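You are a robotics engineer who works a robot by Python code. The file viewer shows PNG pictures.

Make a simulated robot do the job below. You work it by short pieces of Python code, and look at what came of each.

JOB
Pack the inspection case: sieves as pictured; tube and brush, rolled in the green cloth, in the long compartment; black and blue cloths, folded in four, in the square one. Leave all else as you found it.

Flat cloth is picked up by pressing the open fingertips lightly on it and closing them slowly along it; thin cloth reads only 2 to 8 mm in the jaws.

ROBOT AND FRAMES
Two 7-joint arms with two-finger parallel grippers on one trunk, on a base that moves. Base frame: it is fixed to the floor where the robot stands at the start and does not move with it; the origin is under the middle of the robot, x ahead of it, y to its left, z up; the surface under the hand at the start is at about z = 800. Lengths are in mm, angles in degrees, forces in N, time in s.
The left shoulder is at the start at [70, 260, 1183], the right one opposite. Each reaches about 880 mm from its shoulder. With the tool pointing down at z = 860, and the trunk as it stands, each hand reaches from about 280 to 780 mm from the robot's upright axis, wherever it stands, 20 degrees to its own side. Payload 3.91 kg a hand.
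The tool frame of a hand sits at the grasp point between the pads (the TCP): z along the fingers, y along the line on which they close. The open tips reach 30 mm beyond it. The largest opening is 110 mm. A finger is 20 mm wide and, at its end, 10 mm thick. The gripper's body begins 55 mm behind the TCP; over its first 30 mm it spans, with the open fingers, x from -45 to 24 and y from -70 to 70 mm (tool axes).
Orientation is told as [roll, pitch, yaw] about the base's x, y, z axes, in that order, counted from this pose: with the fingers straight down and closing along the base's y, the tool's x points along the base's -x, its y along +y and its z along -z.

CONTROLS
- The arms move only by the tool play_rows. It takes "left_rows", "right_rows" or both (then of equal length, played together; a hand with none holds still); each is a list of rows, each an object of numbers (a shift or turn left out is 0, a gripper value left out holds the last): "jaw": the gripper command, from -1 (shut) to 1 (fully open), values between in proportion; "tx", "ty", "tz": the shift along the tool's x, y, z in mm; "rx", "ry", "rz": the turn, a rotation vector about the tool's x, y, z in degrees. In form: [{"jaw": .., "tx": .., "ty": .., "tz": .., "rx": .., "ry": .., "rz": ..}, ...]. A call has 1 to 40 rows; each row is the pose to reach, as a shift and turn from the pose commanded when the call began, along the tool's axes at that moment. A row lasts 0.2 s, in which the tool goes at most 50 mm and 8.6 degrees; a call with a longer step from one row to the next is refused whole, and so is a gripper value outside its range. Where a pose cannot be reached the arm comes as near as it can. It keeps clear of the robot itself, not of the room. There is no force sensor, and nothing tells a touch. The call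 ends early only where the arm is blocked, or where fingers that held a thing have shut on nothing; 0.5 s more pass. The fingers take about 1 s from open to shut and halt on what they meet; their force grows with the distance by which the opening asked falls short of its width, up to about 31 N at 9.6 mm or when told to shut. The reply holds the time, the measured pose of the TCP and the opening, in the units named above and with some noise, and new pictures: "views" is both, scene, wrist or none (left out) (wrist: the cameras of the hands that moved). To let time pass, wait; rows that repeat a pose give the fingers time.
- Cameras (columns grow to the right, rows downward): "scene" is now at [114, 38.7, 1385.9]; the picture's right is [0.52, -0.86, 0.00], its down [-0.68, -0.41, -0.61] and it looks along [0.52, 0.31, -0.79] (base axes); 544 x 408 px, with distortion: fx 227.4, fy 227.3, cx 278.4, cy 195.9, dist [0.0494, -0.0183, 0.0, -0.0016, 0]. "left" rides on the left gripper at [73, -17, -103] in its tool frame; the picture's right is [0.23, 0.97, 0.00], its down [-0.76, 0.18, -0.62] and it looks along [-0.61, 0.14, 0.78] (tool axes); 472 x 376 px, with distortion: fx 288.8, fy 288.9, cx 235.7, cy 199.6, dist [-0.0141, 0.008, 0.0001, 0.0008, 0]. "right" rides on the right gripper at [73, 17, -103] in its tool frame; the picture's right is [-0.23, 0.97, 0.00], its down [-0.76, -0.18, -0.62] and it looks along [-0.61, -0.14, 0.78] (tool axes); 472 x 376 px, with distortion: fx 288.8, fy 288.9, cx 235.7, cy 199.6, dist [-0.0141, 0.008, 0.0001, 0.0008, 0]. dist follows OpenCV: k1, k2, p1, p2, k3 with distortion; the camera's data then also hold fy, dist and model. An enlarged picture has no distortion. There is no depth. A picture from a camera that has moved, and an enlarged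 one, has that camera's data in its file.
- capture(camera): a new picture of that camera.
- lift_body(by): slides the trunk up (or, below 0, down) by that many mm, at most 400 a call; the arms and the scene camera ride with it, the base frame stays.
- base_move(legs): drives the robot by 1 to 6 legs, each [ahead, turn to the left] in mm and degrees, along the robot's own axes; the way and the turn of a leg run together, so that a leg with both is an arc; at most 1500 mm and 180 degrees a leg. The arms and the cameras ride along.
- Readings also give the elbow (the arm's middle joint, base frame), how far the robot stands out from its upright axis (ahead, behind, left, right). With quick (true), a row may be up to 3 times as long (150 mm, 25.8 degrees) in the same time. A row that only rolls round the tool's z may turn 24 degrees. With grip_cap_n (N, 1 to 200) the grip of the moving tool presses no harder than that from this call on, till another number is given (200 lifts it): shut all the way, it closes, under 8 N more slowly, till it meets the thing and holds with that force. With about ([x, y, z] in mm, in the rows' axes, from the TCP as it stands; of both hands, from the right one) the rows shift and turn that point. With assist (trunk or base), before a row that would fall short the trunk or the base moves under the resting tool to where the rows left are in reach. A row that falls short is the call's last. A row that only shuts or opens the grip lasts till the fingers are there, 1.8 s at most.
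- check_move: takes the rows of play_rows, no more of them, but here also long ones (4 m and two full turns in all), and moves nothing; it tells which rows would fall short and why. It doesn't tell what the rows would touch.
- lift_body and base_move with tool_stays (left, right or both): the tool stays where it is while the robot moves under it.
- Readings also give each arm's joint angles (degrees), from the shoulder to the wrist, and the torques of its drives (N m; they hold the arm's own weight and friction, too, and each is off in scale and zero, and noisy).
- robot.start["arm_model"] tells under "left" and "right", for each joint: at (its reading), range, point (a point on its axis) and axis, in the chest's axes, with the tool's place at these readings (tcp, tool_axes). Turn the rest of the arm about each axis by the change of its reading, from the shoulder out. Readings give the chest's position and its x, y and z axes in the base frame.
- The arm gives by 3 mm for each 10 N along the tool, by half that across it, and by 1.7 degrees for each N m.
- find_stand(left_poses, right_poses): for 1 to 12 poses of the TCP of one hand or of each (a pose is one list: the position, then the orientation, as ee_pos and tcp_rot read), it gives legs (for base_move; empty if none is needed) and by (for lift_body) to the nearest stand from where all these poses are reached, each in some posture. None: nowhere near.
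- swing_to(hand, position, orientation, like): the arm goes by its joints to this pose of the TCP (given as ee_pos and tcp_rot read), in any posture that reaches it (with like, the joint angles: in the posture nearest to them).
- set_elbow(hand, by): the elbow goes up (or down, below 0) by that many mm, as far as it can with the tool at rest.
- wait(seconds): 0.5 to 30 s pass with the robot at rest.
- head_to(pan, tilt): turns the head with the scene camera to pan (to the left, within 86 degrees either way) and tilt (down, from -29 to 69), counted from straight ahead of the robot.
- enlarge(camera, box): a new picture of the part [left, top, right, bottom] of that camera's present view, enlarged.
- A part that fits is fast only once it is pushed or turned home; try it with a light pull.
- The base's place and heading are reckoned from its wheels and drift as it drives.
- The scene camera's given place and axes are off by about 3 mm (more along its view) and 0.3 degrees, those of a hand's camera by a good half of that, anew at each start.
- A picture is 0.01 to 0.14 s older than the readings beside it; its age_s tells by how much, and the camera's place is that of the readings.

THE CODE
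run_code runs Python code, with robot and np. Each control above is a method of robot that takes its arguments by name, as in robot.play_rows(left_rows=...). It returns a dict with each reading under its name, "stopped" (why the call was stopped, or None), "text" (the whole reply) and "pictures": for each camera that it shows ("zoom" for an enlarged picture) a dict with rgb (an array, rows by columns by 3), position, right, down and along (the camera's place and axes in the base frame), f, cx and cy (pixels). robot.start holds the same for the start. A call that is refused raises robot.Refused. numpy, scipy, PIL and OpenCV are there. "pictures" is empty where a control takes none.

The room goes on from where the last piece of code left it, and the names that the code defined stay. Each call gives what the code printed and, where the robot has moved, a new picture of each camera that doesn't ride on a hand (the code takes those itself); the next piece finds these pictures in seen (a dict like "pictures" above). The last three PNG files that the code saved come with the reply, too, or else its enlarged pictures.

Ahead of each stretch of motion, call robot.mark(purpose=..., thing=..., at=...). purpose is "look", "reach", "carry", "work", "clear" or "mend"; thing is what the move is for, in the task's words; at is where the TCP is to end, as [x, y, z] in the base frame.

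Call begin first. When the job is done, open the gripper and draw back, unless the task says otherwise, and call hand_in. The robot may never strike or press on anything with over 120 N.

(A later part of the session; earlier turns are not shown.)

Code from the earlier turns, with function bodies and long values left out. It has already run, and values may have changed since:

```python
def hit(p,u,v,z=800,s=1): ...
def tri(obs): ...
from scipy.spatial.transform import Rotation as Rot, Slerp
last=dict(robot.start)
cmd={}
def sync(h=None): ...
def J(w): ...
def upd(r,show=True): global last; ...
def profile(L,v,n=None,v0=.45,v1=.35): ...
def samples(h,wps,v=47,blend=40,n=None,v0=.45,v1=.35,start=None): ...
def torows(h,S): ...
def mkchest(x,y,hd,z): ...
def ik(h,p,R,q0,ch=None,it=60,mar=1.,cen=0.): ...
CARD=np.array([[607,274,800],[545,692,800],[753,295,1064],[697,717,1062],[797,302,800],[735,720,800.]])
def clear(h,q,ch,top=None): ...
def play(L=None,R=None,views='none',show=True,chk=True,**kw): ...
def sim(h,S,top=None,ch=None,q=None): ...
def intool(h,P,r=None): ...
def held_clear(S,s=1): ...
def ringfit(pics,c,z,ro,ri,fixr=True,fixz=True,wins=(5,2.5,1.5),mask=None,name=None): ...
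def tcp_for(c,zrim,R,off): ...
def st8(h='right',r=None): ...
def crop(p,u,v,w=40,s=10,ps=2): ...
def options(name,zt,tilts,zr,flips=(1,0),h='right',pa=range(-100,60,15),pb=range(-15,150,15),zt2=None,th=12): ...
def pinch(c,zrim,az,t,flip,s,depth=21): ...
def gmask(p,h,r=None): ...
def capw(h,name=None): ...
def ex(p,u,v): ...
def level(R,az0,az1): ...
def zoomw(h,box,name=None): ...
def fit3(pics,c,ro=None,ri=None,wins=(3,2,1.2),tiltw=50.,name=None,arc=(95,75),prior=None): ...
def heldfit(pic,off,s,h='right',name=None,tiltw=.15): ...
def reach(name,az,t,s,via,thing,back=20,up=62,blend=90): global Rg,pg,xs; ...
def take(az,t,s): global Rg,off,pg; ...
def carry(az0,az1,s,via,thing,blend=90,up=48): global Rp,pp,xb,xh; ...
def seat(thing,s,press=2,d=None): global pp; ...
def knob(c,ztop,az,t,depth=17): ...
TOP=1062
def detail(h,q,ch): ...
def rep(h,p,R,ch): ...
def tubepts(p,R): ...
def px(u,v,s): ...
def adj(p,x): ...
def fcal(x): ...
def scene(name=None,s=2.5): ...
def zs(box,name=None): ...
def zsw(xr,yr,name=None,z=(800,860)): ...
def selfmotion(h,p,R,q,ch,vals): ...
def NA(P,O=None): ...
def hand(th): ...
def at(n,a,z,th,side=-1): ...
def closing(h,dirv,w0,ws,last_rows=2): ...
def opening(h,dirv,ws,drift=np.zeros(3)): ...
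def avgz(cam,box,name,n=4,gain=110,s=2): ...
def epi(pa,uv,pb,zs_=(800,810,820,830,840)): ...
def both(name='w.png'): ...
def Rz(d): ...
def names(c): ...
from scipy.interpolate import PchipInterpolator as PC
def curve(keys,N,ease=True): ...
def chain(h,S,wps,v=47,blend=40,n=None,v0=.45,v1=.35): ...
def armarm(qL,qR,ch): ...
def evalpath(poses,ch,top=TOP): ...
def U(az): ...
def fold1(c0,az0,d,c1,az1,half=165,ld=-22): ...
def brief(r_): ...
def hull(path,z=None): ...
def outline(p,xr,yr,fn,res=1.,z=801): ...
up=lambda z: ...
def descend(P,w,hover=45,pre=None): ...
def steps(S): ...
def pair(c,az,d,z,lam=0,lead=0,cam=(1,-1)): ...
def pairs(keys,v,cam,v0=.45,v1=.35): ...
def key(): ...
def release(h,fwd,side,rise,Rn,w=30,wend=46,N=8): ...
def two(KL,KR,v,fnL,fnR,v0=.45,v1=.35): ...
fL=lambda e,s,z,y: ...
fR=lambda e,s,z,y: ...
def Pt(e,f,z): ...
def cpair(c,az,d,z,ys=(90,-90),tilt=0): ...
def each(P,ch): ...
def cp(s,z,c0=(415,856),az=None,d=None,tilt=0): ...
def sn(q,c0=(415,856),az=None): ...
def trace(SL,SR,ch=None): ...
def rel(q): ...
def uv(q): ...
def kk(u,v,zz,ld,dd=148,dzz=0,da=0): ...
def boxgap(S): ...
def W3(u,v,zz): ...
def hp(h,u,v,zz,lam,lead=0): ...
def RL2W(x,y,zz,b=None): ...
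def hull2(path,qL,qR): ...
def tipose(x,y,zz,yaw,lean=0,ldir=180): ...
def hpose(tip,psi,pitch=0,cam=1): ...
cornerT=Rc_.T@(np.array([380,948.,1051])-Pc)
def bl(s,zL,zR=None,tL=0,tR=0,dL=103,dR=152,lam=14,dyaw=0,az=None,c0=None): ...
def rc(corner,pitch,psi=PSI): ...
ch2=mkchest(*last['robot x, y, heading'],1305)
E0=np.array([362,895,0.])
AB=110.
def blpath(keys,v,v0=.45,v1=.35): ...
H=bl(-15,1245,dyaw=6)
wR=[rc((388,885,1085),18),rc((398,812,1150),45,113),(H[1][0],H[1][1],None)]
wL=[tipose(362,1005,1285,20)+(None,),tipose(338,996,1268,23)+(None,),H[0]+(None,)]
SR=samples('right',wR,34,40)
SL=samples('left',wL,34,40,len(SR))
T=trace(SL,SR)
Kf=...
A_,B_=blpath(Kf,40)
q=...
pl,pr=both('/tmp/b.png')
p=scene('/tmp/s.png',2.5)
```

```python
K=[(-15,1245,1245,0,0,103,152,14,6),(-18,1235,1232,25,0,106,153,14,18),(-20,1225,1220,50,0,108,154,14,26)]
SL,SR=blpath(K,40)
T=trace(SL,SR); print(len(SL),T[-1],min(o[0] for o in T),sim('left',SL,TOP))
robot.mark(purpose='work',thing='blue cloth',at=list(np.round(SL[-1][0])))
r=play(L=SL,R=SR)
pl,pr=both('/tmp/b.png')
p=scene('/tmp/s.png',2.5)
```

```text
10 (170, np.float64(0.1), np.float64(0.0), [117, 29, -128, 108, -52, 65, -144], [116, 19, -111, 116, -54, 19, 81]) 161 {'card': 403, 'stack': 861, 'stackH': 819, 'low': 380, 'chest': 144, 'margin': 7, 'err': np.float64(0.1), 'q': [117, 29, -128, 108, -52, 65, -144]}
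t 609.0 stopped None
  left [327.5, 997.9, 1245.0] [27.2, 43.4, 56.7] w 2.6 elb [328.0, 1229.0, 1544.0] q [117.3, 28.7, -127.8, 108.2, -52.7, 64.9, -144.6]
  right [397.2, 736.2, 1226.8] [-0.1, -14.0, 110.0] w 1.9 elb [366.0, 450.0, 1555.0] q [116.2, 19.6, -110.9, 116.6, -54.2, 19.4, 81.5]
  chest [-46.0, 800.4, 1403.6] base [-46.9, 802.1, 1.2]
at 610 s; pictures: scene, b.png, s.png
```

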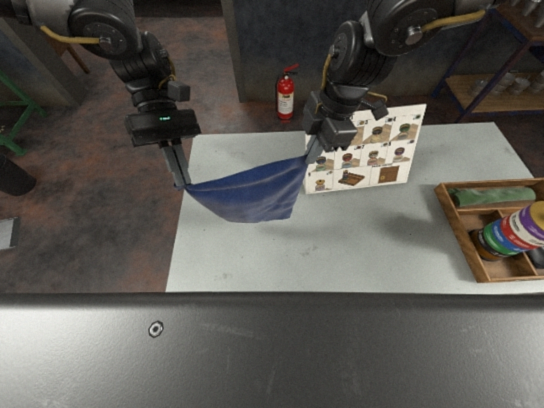

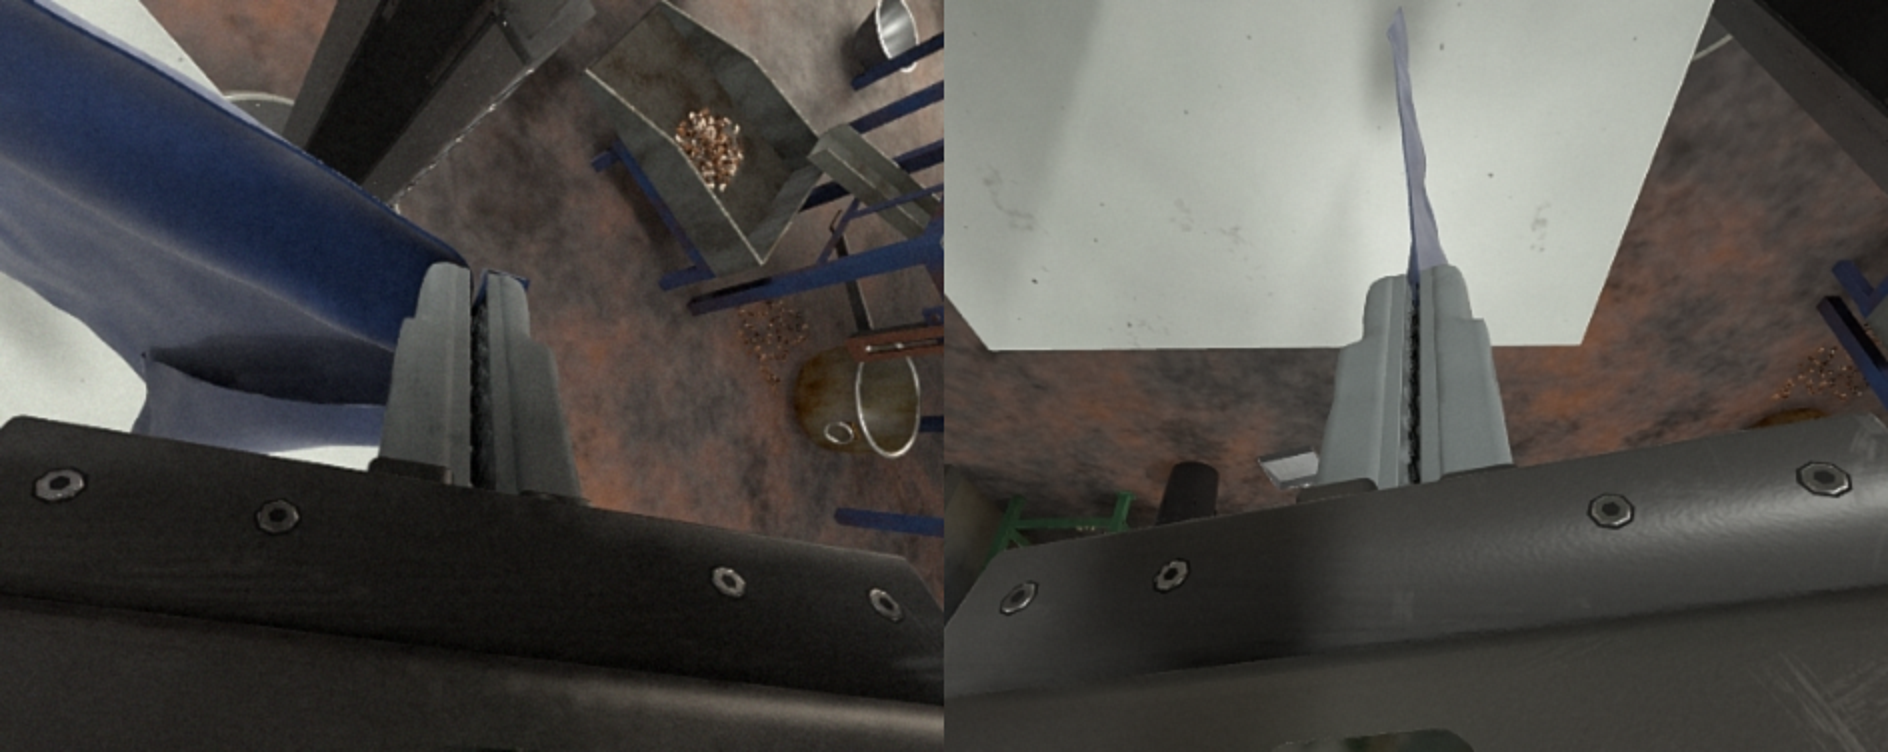

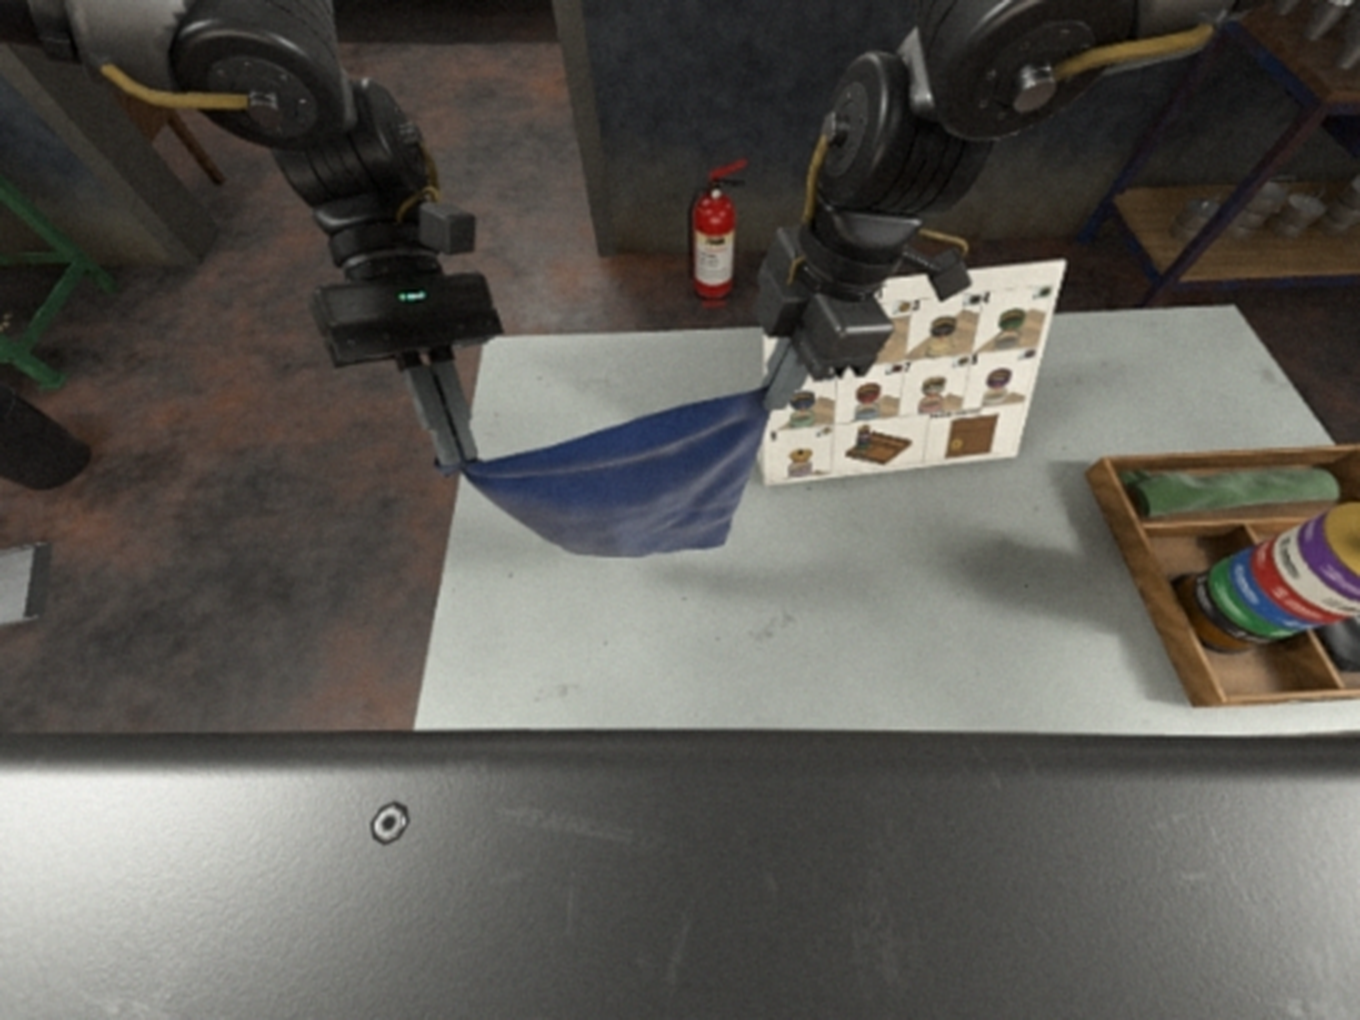

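```python
z=avgz('scene',[165,165,245,230],'/tmp/z.png',4,130)
a=avgz('left',[40,110,280,250],'/tmp/zl.png',3,150)
for zz in (880,900,920): print(zz,hit(pl,145,355,zz,2).round(),hit(p,566,549,zz,2.5).round(),hit(p,724,545,zz,2.5).round(),hit(pr,1400-944,8,zz,2).round())
```

```text
880 [347. 915. 880.] [382. 991. 880.] [394. 775. 880.] [383. 778. 880.]
900 [349. 918. 900.] [373. 986. 900.] [385. 776. 900.] [384. 772. 900.]
920 [350. 920. 920.] [365. 981. 920.] [376. 777. 920.] [385. 765. 920.]
at 611 s; pictures: z.png, zl.png
```

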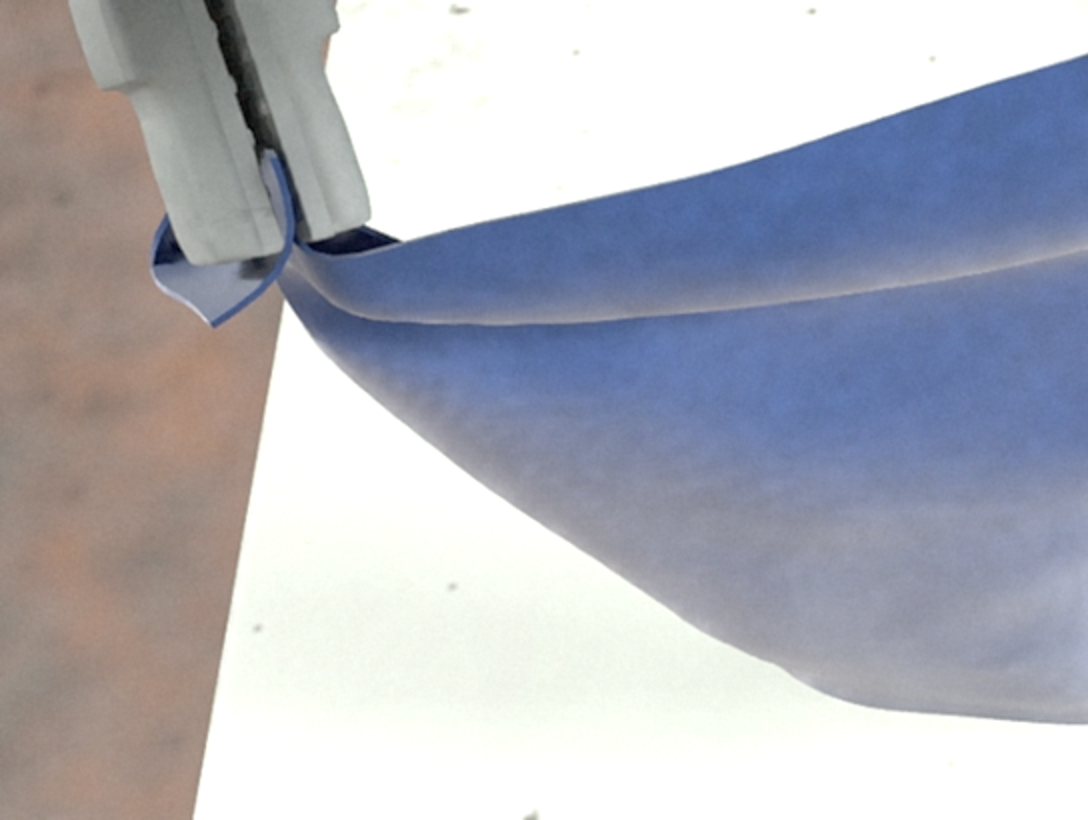

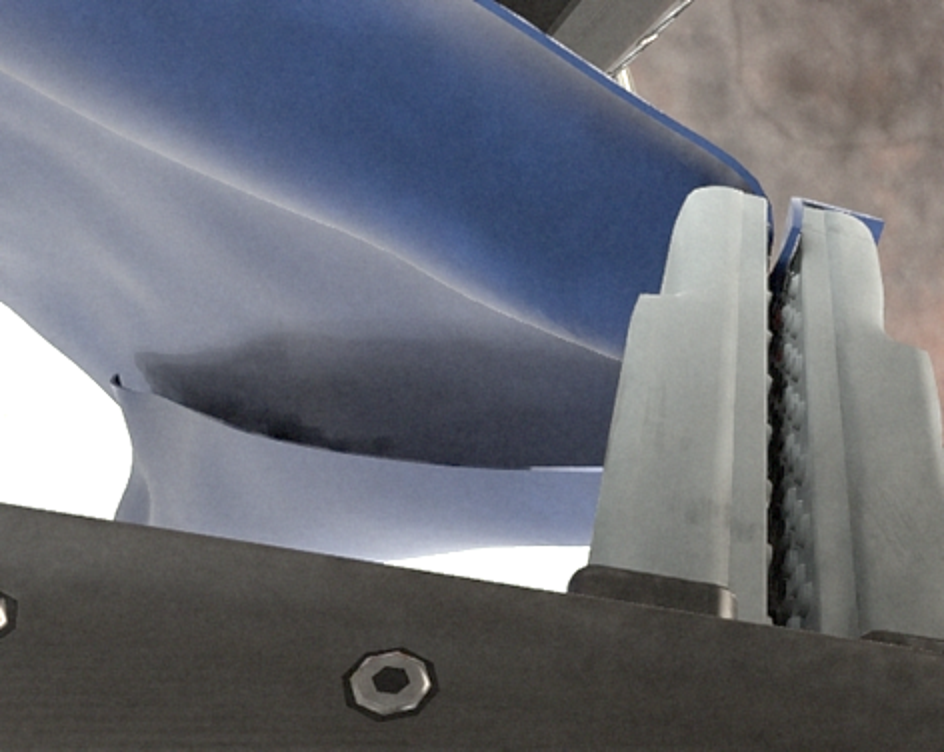

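```python
K=[(-20,1225,1220,50,0,108,154,14,26),(-20,1222,1218,50,0,104,152,14,60),(-20,1218,1214,50,0,101,151,14,95)]
SL,SR=blpath(K,46,.7,.6)
T=trace(SL,SR); print(len(SL),T[-1],min(o[0] for o in T),sim('left',SL,TOP))
robot.mark(purpose='work',thing='blue cloth',at=list(np.round(SL[-1][0])))
r=play(L=SL,R=SR)
pl,pr=both('/tmp/b.png')
z=avgz('scene',[160,135,320,245],'/tmp/z.png',2,130)
```

```text
10 (135, np.float64(0.0), np.float64(0.0), [111, 30, -118, 106, -64, 62, -79], [115, 19, -111, 116, -54, 19, 82]) 130 {'card': 369, 'stack': 870, 'stackH': 814, 'low': 367, 'chest': 237, 'margin': 20, 'err': np.float64(0.1), 'q': [111, 30, -118, 106, -64, 62, -79]}
t 613.0 stopped None
  left [330.1, 991.7, 1237.2] [49.6, -4.0, 113.2] w 2.6 elb [338.0, 1234.0, 1514.0] q [111.4, 29.8, -118.8, 106.4, -62.8, 62.4, -78.4]
  right [396.2, 739.6, 1220.4] [-0.1, -13.9, 110.1] w 1.9 elb [368.0, 454.0, 1551.0] q [115.4, 19.0, -111.0, 116.6, -54.0, 18.4, 81.8]
  chest [-45.7, 800.5, 1403.4] base [-46.9, 802.1, 1.2]
at 614 s; pictures: scene, b.png, z.png
```

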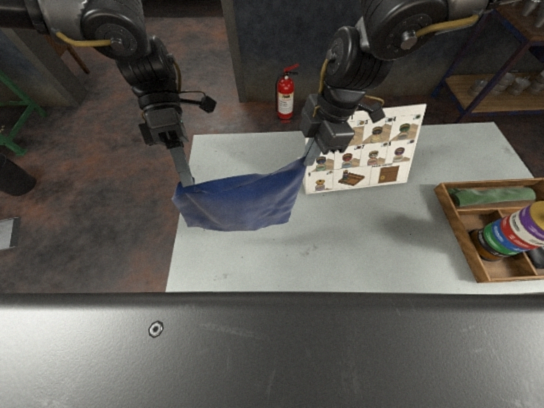

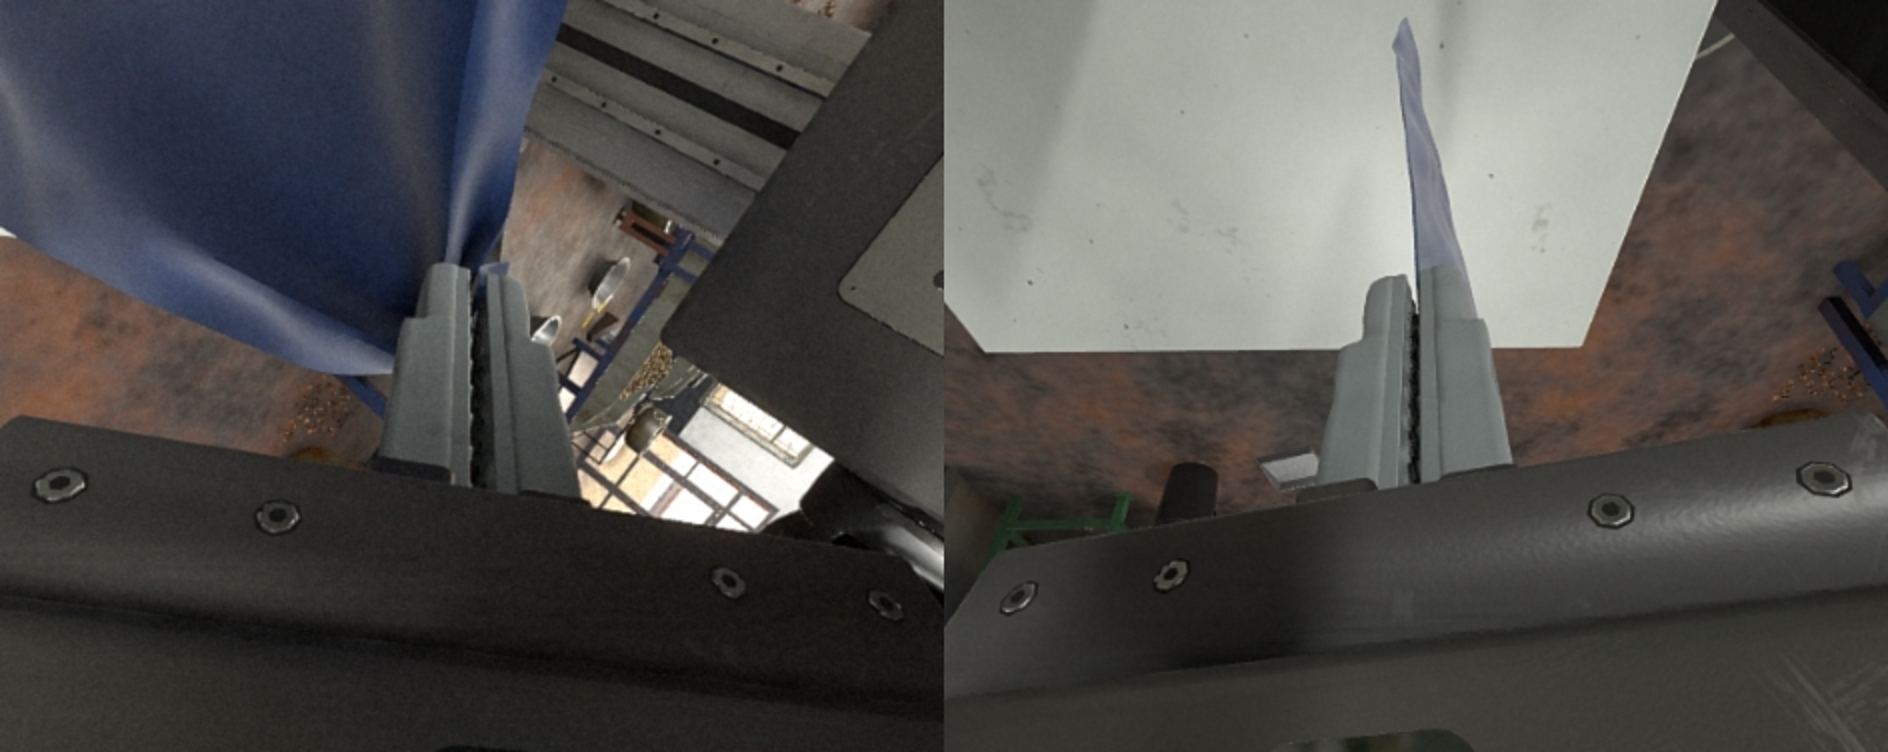

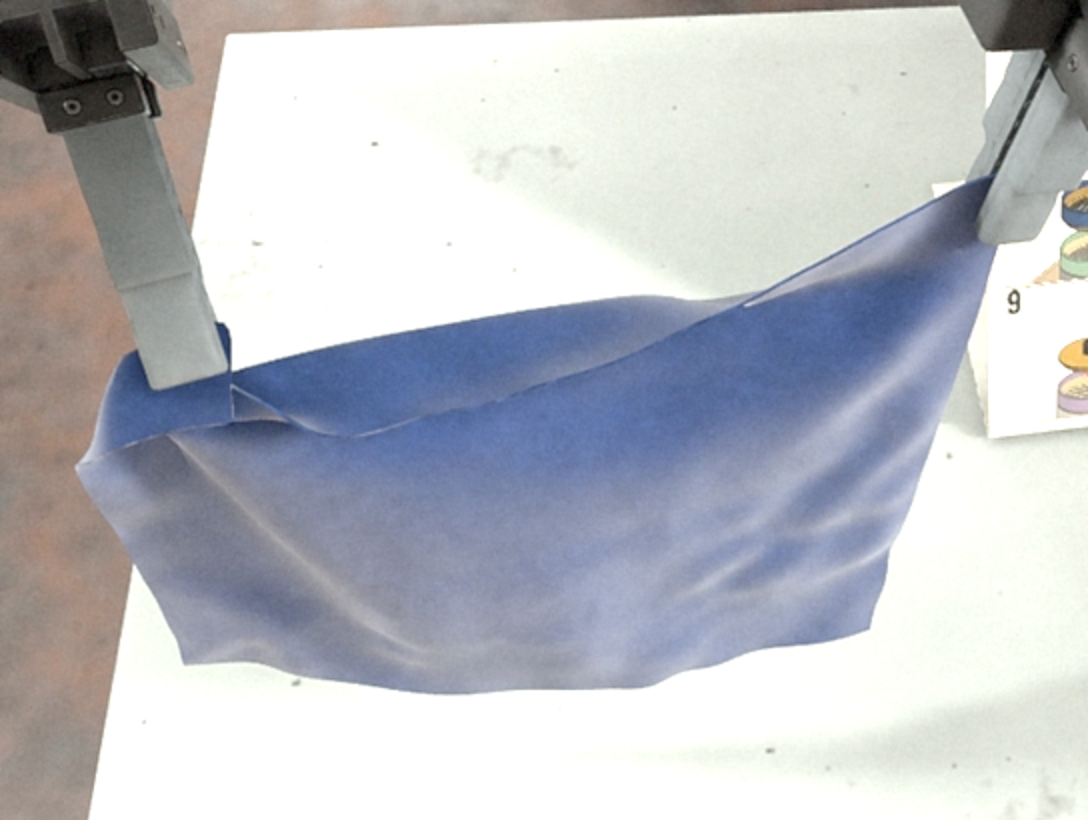

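```python
print(CARD.round() if hasattr(CARD,'round') else CARD)
print('BR',tri([(z,870,630,2),(pr,1405-944,18,2)]))
for zz in (890,920,950): print(zz,hit(z,185,665,zz,2).round(),hit(z,450,693,zz,2).round(),hit(z,650,688,zz,2).round())
E0_old,AB_old=E0.copy(),AB
def blk(k): return bl(*k[:9],az=k[9],c0=np.array([k[10],k[11],0.]))
def blpath(keys,v,v0=.45,v1=.35):
    K=np.array(keys,float); Q=PC(np.arange(len(K)),K)(np.linspace(0,len(K)-1,50*len(K))); L_,R_=[],[]
    for k in Q:
        a_,b_=blk(k); L_.append(a_+(-1.,)); R_.append(b_+(-1.,))
    ds=[max(max(np.linalg.norm(S[i+1][0]-S[i][0]),5.8*np.degrees(Rot.from_matrix(S[i][1].T@S[i+1][1]).magnitude())) for S in (L_,R_)) for i in range(len(Q)-1)]
    s=np.r_[0,np.cumsum(ds)]; idx=np.minimum(np.searchsorted(s,profile(s[-1],v,None,v0,v1)*s[-1]-1e-6),len(Q)-1); idx[-1]=len(Q)-1
    return [L_[i] for i in idx],[R_[i] for i in idx]
ch2=mkchest(*last['robot x, y, heading'],1343)
G=(106,330,918)
Kf=[(-20,1158,1154,50,0,101,151,14,95,110,362,895),(-25,1128,1140,38,0,106,153,10,60)+G,(15,1090,1110,28,4,107,153,6,48)+G,(75,1035,1058,18,4,107,153,0,36)+G,(135,980,1003,8,2,107,153,-6,26)+G,(172,938,960,0,0,107,153,-8,20)+G,
    (135,912,925,0,-12,107,153,-4,14)+G,(82,882,893,0,-22,107,153,2,8)+G,(38,846,856,0,-30,107,153,6,3)+G,(0,803,826,0,-32,107,153,8,0)+G]
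A_,B_=blpath(Kf,30)
print(sim('left',A_,TOP,ch2),sim('right',B_,TOP,ch2))
q=np.array(last['right_joint angles'])
for a_ in B_[::2]:
    q,e=ik('right',a_[0],a_[1],q,ch2,it=30,mar=2); print(a_[0].round(),q.round(),round(e,1),round(clear('right',q,ch2)['card']))
```

```text
[[ 605.  287.  800.]
 [ 543.  705.  800.]
 [ 751.  308. 1064.]
 [ 695.  730. 1062.]
 [ 795.  315.  800.]
 [ 733.  733.  800.]]
BR (array([377.2, 780.8, 884.5]), [2.5, 2.5])
890 [ 345. 1109.  890.] [335. 980. 890.] [340. 884. 890.]
920 [ 333. 1096.  920.] [323. 972. 920.] [329. 881. 920.]
950 [ 322. 1084.  950.] [312. 965. 950.] [317. 878. 950.]
{'card': 321, 'stack': 821, 'stackH': 801, 'low': 37, 'chest': 119, 'margin': 2, 'err': np.float64(0.2), 'q': [81, 19, -142, 113, -40, -27, -170]} {'card': 110, 'stack': 386, 'stackH': 481, 'low': -10, 'chest': 138, 'margin': 2, 'err': np.float64(0.2), 'q': [77, 2, -145, 106, -18, -55, 67]}
[ 392.  740. 1160.] [ 115.   19. -111.  117.  -54.   18.   82.] 0.0 266
[ 378.  745. 1158.] [ 116.   18. -110.  120.  -54.   16.   87.] 0.0 277
[ 365.  750. 1155.] [ 116.   17. -110.  122.  -54.   15.   91.] 0.0 288
[ 353.  755. 1151.] [ 116.   15. -109.  124.  -55.   13.   95.] 0.0 297
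[ 351.  758. 1143.] [ 115.   13. -110.  124.  -56.   12.   97.] 0.2 296
[ 380.  766. 1123.] [ 113.    9. -113.  113.  -57.   17.   90.] 0.0 259
[ 415.  777. 1094.] [ 110.    4. -117.  103.  -58.   18.   84.] 0.0 219
[ 456.  789. 1056.] [ 106.   -3. -122.   89.  -59.   20.   77.] 0.0 174
[ 497.  802. 1017.] [ 101.  -11. -128.   74.  -59.   22.   71.] 0.1 137
[535. 813. 977.] [  95.  -18. -136.   57.  -58.   25.   64.] 0.0 112
[514. 807. 942.] [  93.  -11. -131.   73.  -53.    5.   73.] 0.0 114
[476. 795. 916.] [  91.   -4. -131.   90.  -46.  -16.   79.] 0.0 128
[430. 781. 883.] [  86.   -0. -135.  102.  -37.  -38.   79.] 0.0 151
[388. 769. 846.] [  79.    2. -142.  106.  -24.  -52.   71.] 0.0 170
[370. 763. 831.] [  77.    2. -145.  106.  -18.  -55.   67.] 0.0 178
at 614 s; pictures: none, as the robot has not moved
```

```python
robot.mark(purpose='work',thing='blue cloth',at=[380,745,1150])
r=robot.lift_body(by=-60); upd(r,False); sync()
G=(108,355,895)
Kf=[(-20,1158,1154,50,0,101,151,14,95,110,362,895),(-22,1128,1148,36,0,107,154,12,55)+G]
SL,SR=blpath(Kf,40)
r=play(L=SL,R=SR)
pl,pr=both('/tmp/b.png')
z=avgz('scene',[160,135,320,255],'/tmp/z.png',2,130)
```

```text
t 617.3 stopped None
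  left [317.5, 995.3, 1151.8] [30.8, 19.6, 78.6] w 2.6 elb [328.0, 1240.0, 1470.0] q [114.7, 30.8, -120.5, 117.0, -57.1, 46.5, -111.1]
  right [383.2, 734.6, 1153.5] [0.0, -11.9, 107.9] w 1.9 elb [367.0, 459.0, 1495.0] q [116.2, 18.2, -112.1, 119.9, -53.9, 16.1, 86.7]
  chest [-46.1, 800.4, 1342.7] base [-46.9, 802.1, 1.2]
at 618 s; pictures: scene, b.png, z.png
```

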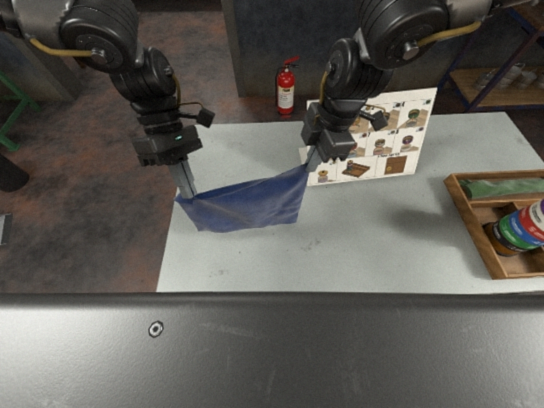

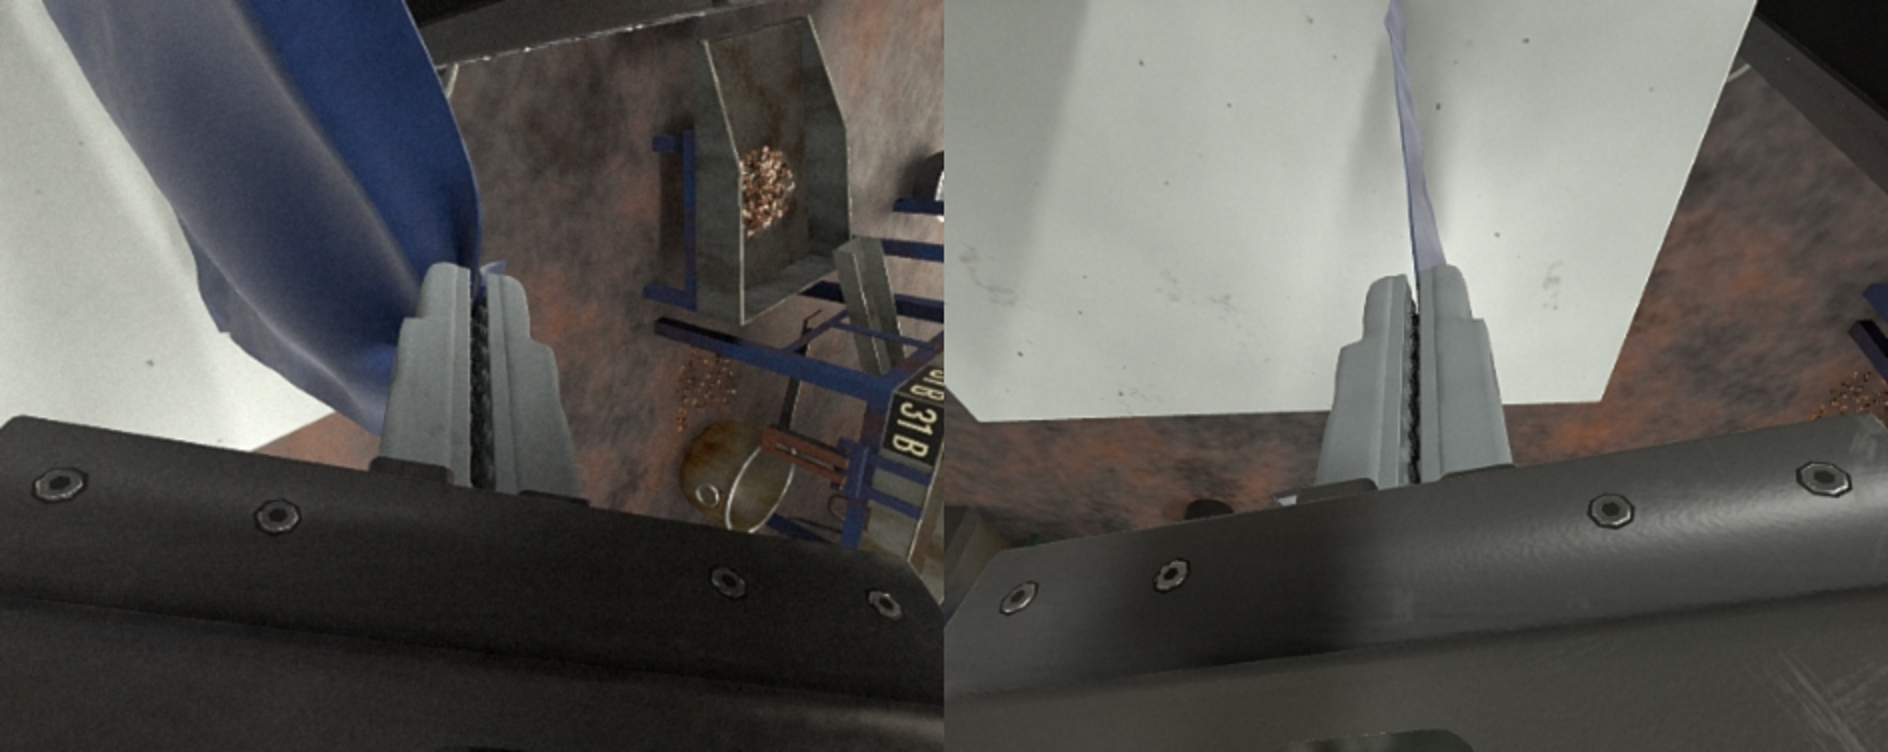

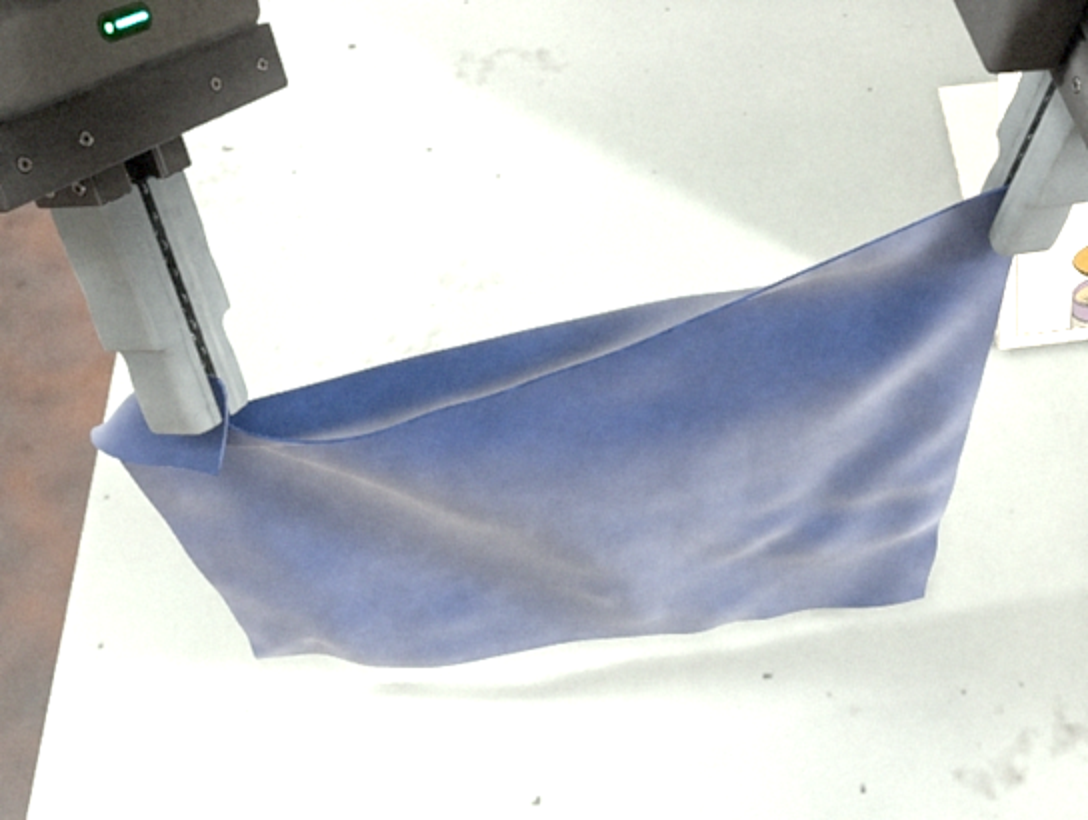

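```python
E0=np.array([355,895,0.]); AB=108.
def sb(q): d_=q-E0; return np.round([d_@U(AB-90),d_@U(AB),q[2]],0)
q,e=tri([(z,257,658,2),(pl,219,331,2)]); print('BL',sb(q),e)
for zz in (815,825): print('BR',sb(hit(z,924,597,zz,2)),'mid',sb(hit(z,600,640,zz,2)),sb(hit(z,400,666,zz,2)))
Kf=[(-22,1128,1148,36,0,107,154,12,55)+G,(15,1095,1118,30,4,107,154,10,48)+G,(78,1040,1066,20,6,107,154,8,38)+G,(138,985,1010,10,6,107,154,6,28)+G,(180,942,965,3,4,107,154,4,22)+G]
A_,B_=blpath(Kf,20)
print(sim('left',A_,TOP),sim('right',B_,TOP))
print(robot.check_move(left_rows=torows('left',A_),right_rows=torows('right',B_))['text'])
```

```text
BL [ 28. 170. 839.] [2.8, 2.8]
BR [ -21. -144.  815.] mid [  2.  16. 815.] [ 16. 113. 815.]
BR [ -25. -142.  825.] mid [ -2.  16. 825.] [ 12. 111. 825.]
{'card': 295, 'stack': 847, 'stackH': 789, 'low': 173, 'chest': 215, 'margin': 9, 'err': np.float64(0.1), 'q': [101, 21, -138, 90, -46, 13, -162]} {'card': 63, 'stack': 459, 'stackH': 498, 'low': 170, 'chest': 227, 'margin': 7, 'err': np.float64(0.1), 'q': [91, -15, -140, 43, -50, 41, 54]}
every row is in reach
at 618 s; pictures: scene
```

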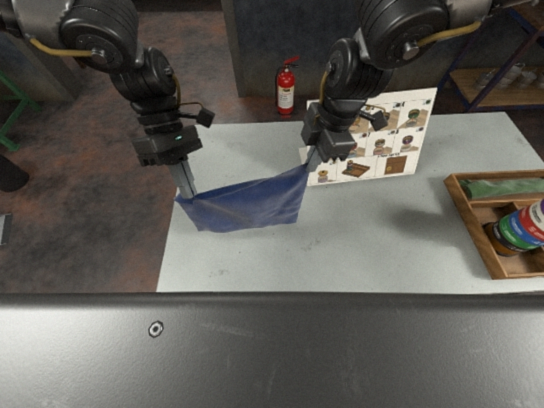

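```python
G2=(115,340,890)
Kf=[(-22,1128,1148,36,0,107,154,12,55)+G,(-12,1108,1140,34,0,107,154,12,50,113,345,892),(20,1078,1114,28,4,107,154,10,45)+G2,(80,1026,1064,20,6,107,154,8,34)+G2,(138,974,1008,10,6,107,154,6,24)+G2,(180,934,963,3,4,107,154,4,16)+G2]
A_,B_=blpath(Kf,20)
print(sim('left',A_,TOP),sim('right',B_,TOP))
robot.mark(purpose='work',thing='blue cloth',at=list(np.round(A_[-1][0])))
r=play(L=A_,R=B_)
pl,pr=both('/tmp/b.png')
z=avgz('scene',[170,135,330,255],'/tmp/z.png',3,150)
```

```text
{'card': 318, 'stack': 844, 'stackH': 786, 'low': 165, 'chest': 197, 'margin': 11, 'err': np.float64(0.0), 'q': [100, 25, -136, 98, -48, 7, -160]} {'card': 57, 'stack': 458, 'stackH': 497, 'low': 168, 'chest': 223, 'margin': 4, 'err': np.float64(0.2), 'q': [90, -19, -143, 38, -50, 44, 49]}
t 622.1 stopped None
  left [458.6, 1063.0, 962.6] [1.0, 2.8, 40.8] w 2.6 elb [363.0, 1218.0, 1376.0] q [98.8, 26.4, -132.8, 98.1, -50.5, 5.7, -160.8]
  right [570.6, 820.4, 968.6] [4.2, -4.1, 114.7] w 1.9 elb [375.0, 696.0, 1305.0] q [87.6, -19.8, -140.8, 33.5, -55.1, 44.0, 43.0]
  chest [-46.0, 800.6, 1343.3] base [-46.9, 802.1, 1.2]
at 623 s; pictures: scene, b.png, z.png
```

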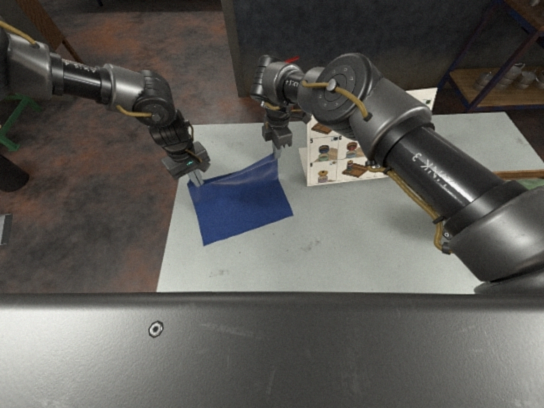

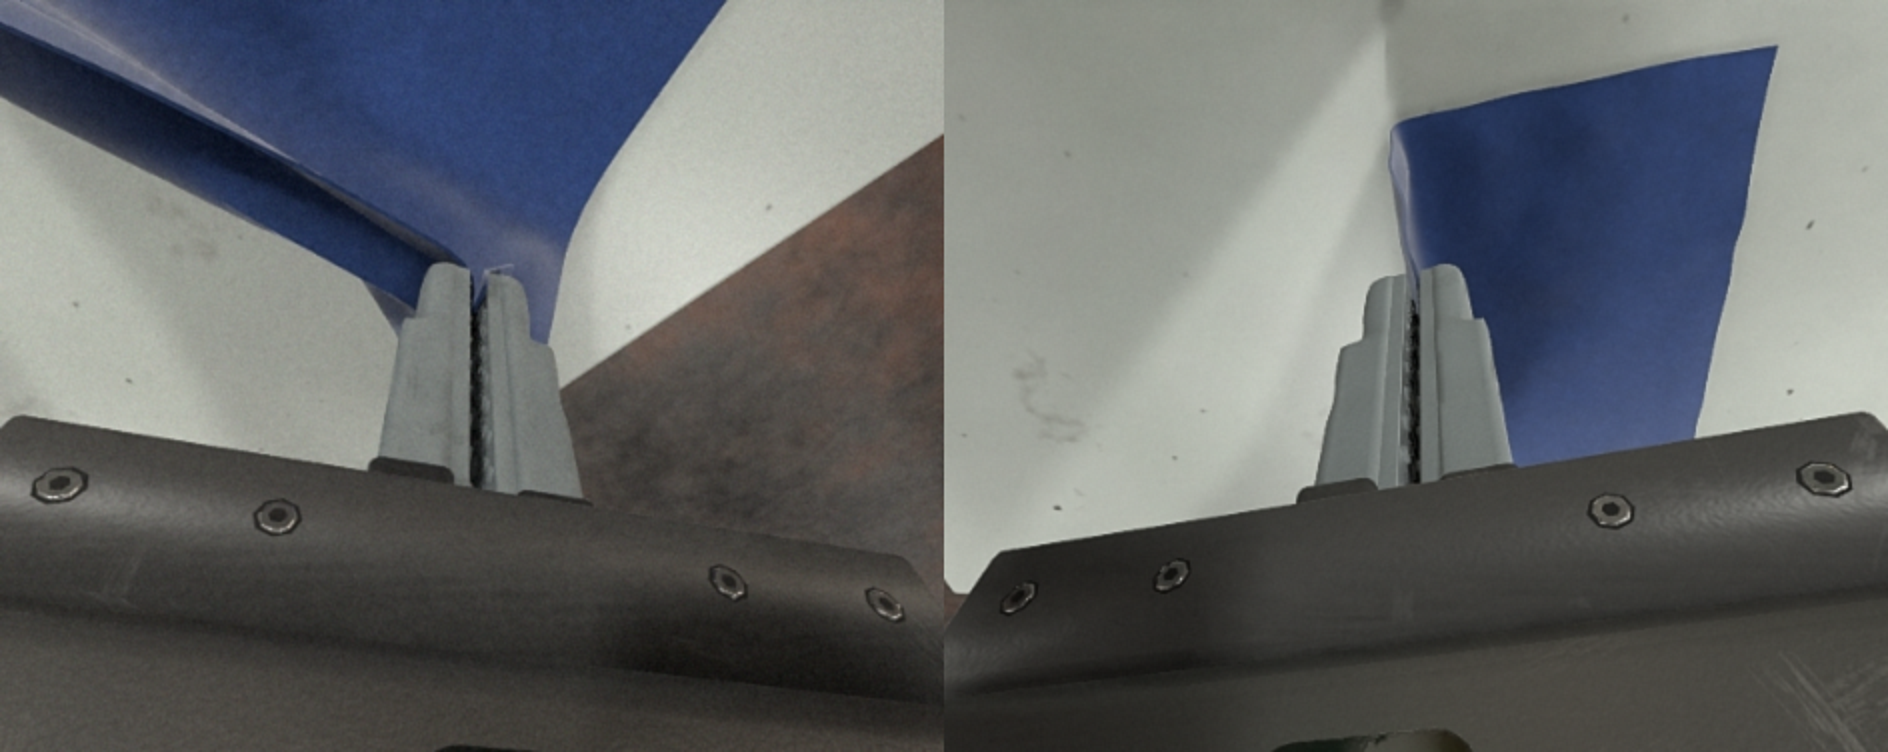

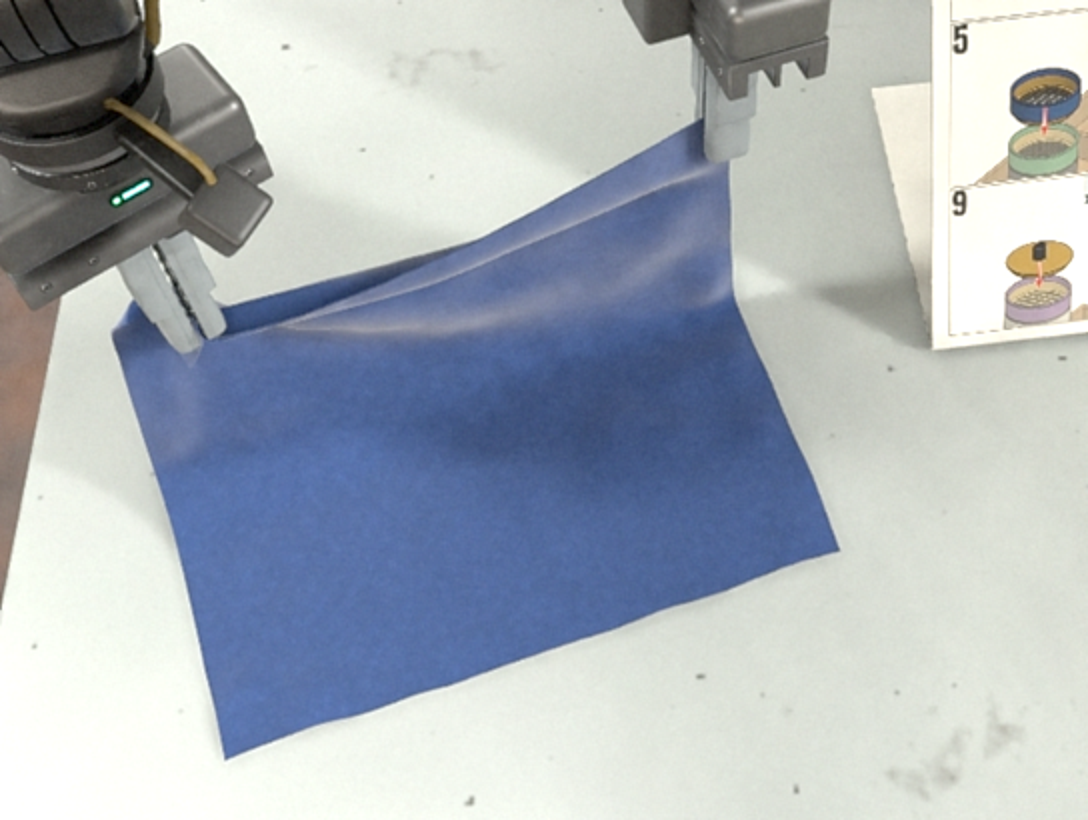

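```python
BLs=hit(z,225,759,801.3,2); BRs=hit(z,840,550,801.3,2); BRh=hit(pr,1777-944,46,801.3,2)
print(BLs.round(1),BRs.round(1),BRh.round(1),np.linalg.norm(BLs-BRs))
off=BRh-BRs; BL=BLs+off; BR=BRh; AB=np.degrees(np.arctan2(*(BL-BR)[1::-1])); E0=(BL+BR)/2*[1,1,0]; print(E0,AB)
print('left side',[sb(hit(pl,u,v,801,2)).tolist() for u,v in [(727,0),(660,90),(600,175)]],'right side',[sb(hit(pr,u-944,v,801,2)).tolist() for u,v in [(1600,80),(1430,113)]],'edge',[sb(hit(pr,u-944,v,801,2)).tolist() for u,v in [(1745,210),(1697,435)]])
print('hands',sb(cmd['left'][0]+30*cmd['left'][1][:,2]),sb(cmd['right'][0]+cmd['right'][1]@cornerT))
```

```text
[ 292.1 1055.9  801.3] [411.6 758.9 801.3] [412.2 756.5 801.3] 320.16414306630816
[352.5 905.    0. ] 111.92154934411916
left side [[48.0, 160.0, 801.0], [85.0, 159.0, 801.0], [124.0, 160.0, 801.0]] right side [[75.0, -161.0, 801.0], [149.0, -163.0, 801.0]] edge [[-2.0, -86.0, 801.0], [-3.0, 80.0, 801.0]]
hands [157. 107. 934.] [ 171. -153.  963.]
at 623 s; pictures: none, as the robot has not moved
```

```python
G3=(AB+1.3,E0[0],E0[1])
Kf=[(180,934,963,3,4,107,154,4,16)+G2,(128,906,926,0,-10,105,155,4,10,AB+2,E0[0],E0[1]),(84,878,893,0,-20,104,157,5,6)+G3,(48,848,864,0,-28,103,158,6,3)+G3,(26,826,845,0,-32,103,158,6,1)+G3]
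A_,B_=blpath(Kf,18)
print(sim('left',A_,TOP),sim('right',B_,TOP))
robot.mark(purpose='work',thing='blue cloth',at=list(np.round(A_[-1][0])))
r=play(L=A_,R=B_)
pl,pr=both('/tmp/b.png')
z=avgz('scene',[170,145,330,265],'/tmp/z.png',3,150)
```

```text
{'card': 311, 'stack': 809, 'stackH': 791, 'low': 60, 'chest': 159, 'margin': 10, 'err': np.float64(0.2), 'q': [84, 20, -137, 111, -45, -21, -162]} {'card': 60, 'stack': 326, 'stackH': 481, 'low': 10, 'chest': 209, 'margin': 6, 'err': np.float64(0.2), 'q': [76, 12, -131, 100, -21, -44, 46]}
t 625.8 stopped None
  left [334.7, 1009.6, 855.4] [0.2, 0.1, 24.2] w 2.6 elb [365.0, 1194.0, 1265.0] q [80.8, 22.8, -130.1, 110.7, -50.7, -22.1, -164.0]
  right [436.9, 761.9, 849.7] [-32.0, -5.0, 116.5] w 1.9 elb [379.0, 473.0, 1209.0] q [71.7, 15.6, -123.8, 99.8, -24.1, -45.0, 40.7]
  chest [-45.8, 800.6, 1342.2] base [-46.9, 802.1, 1.2]
at 626 s; pictures: scene, b.png, z.png
```

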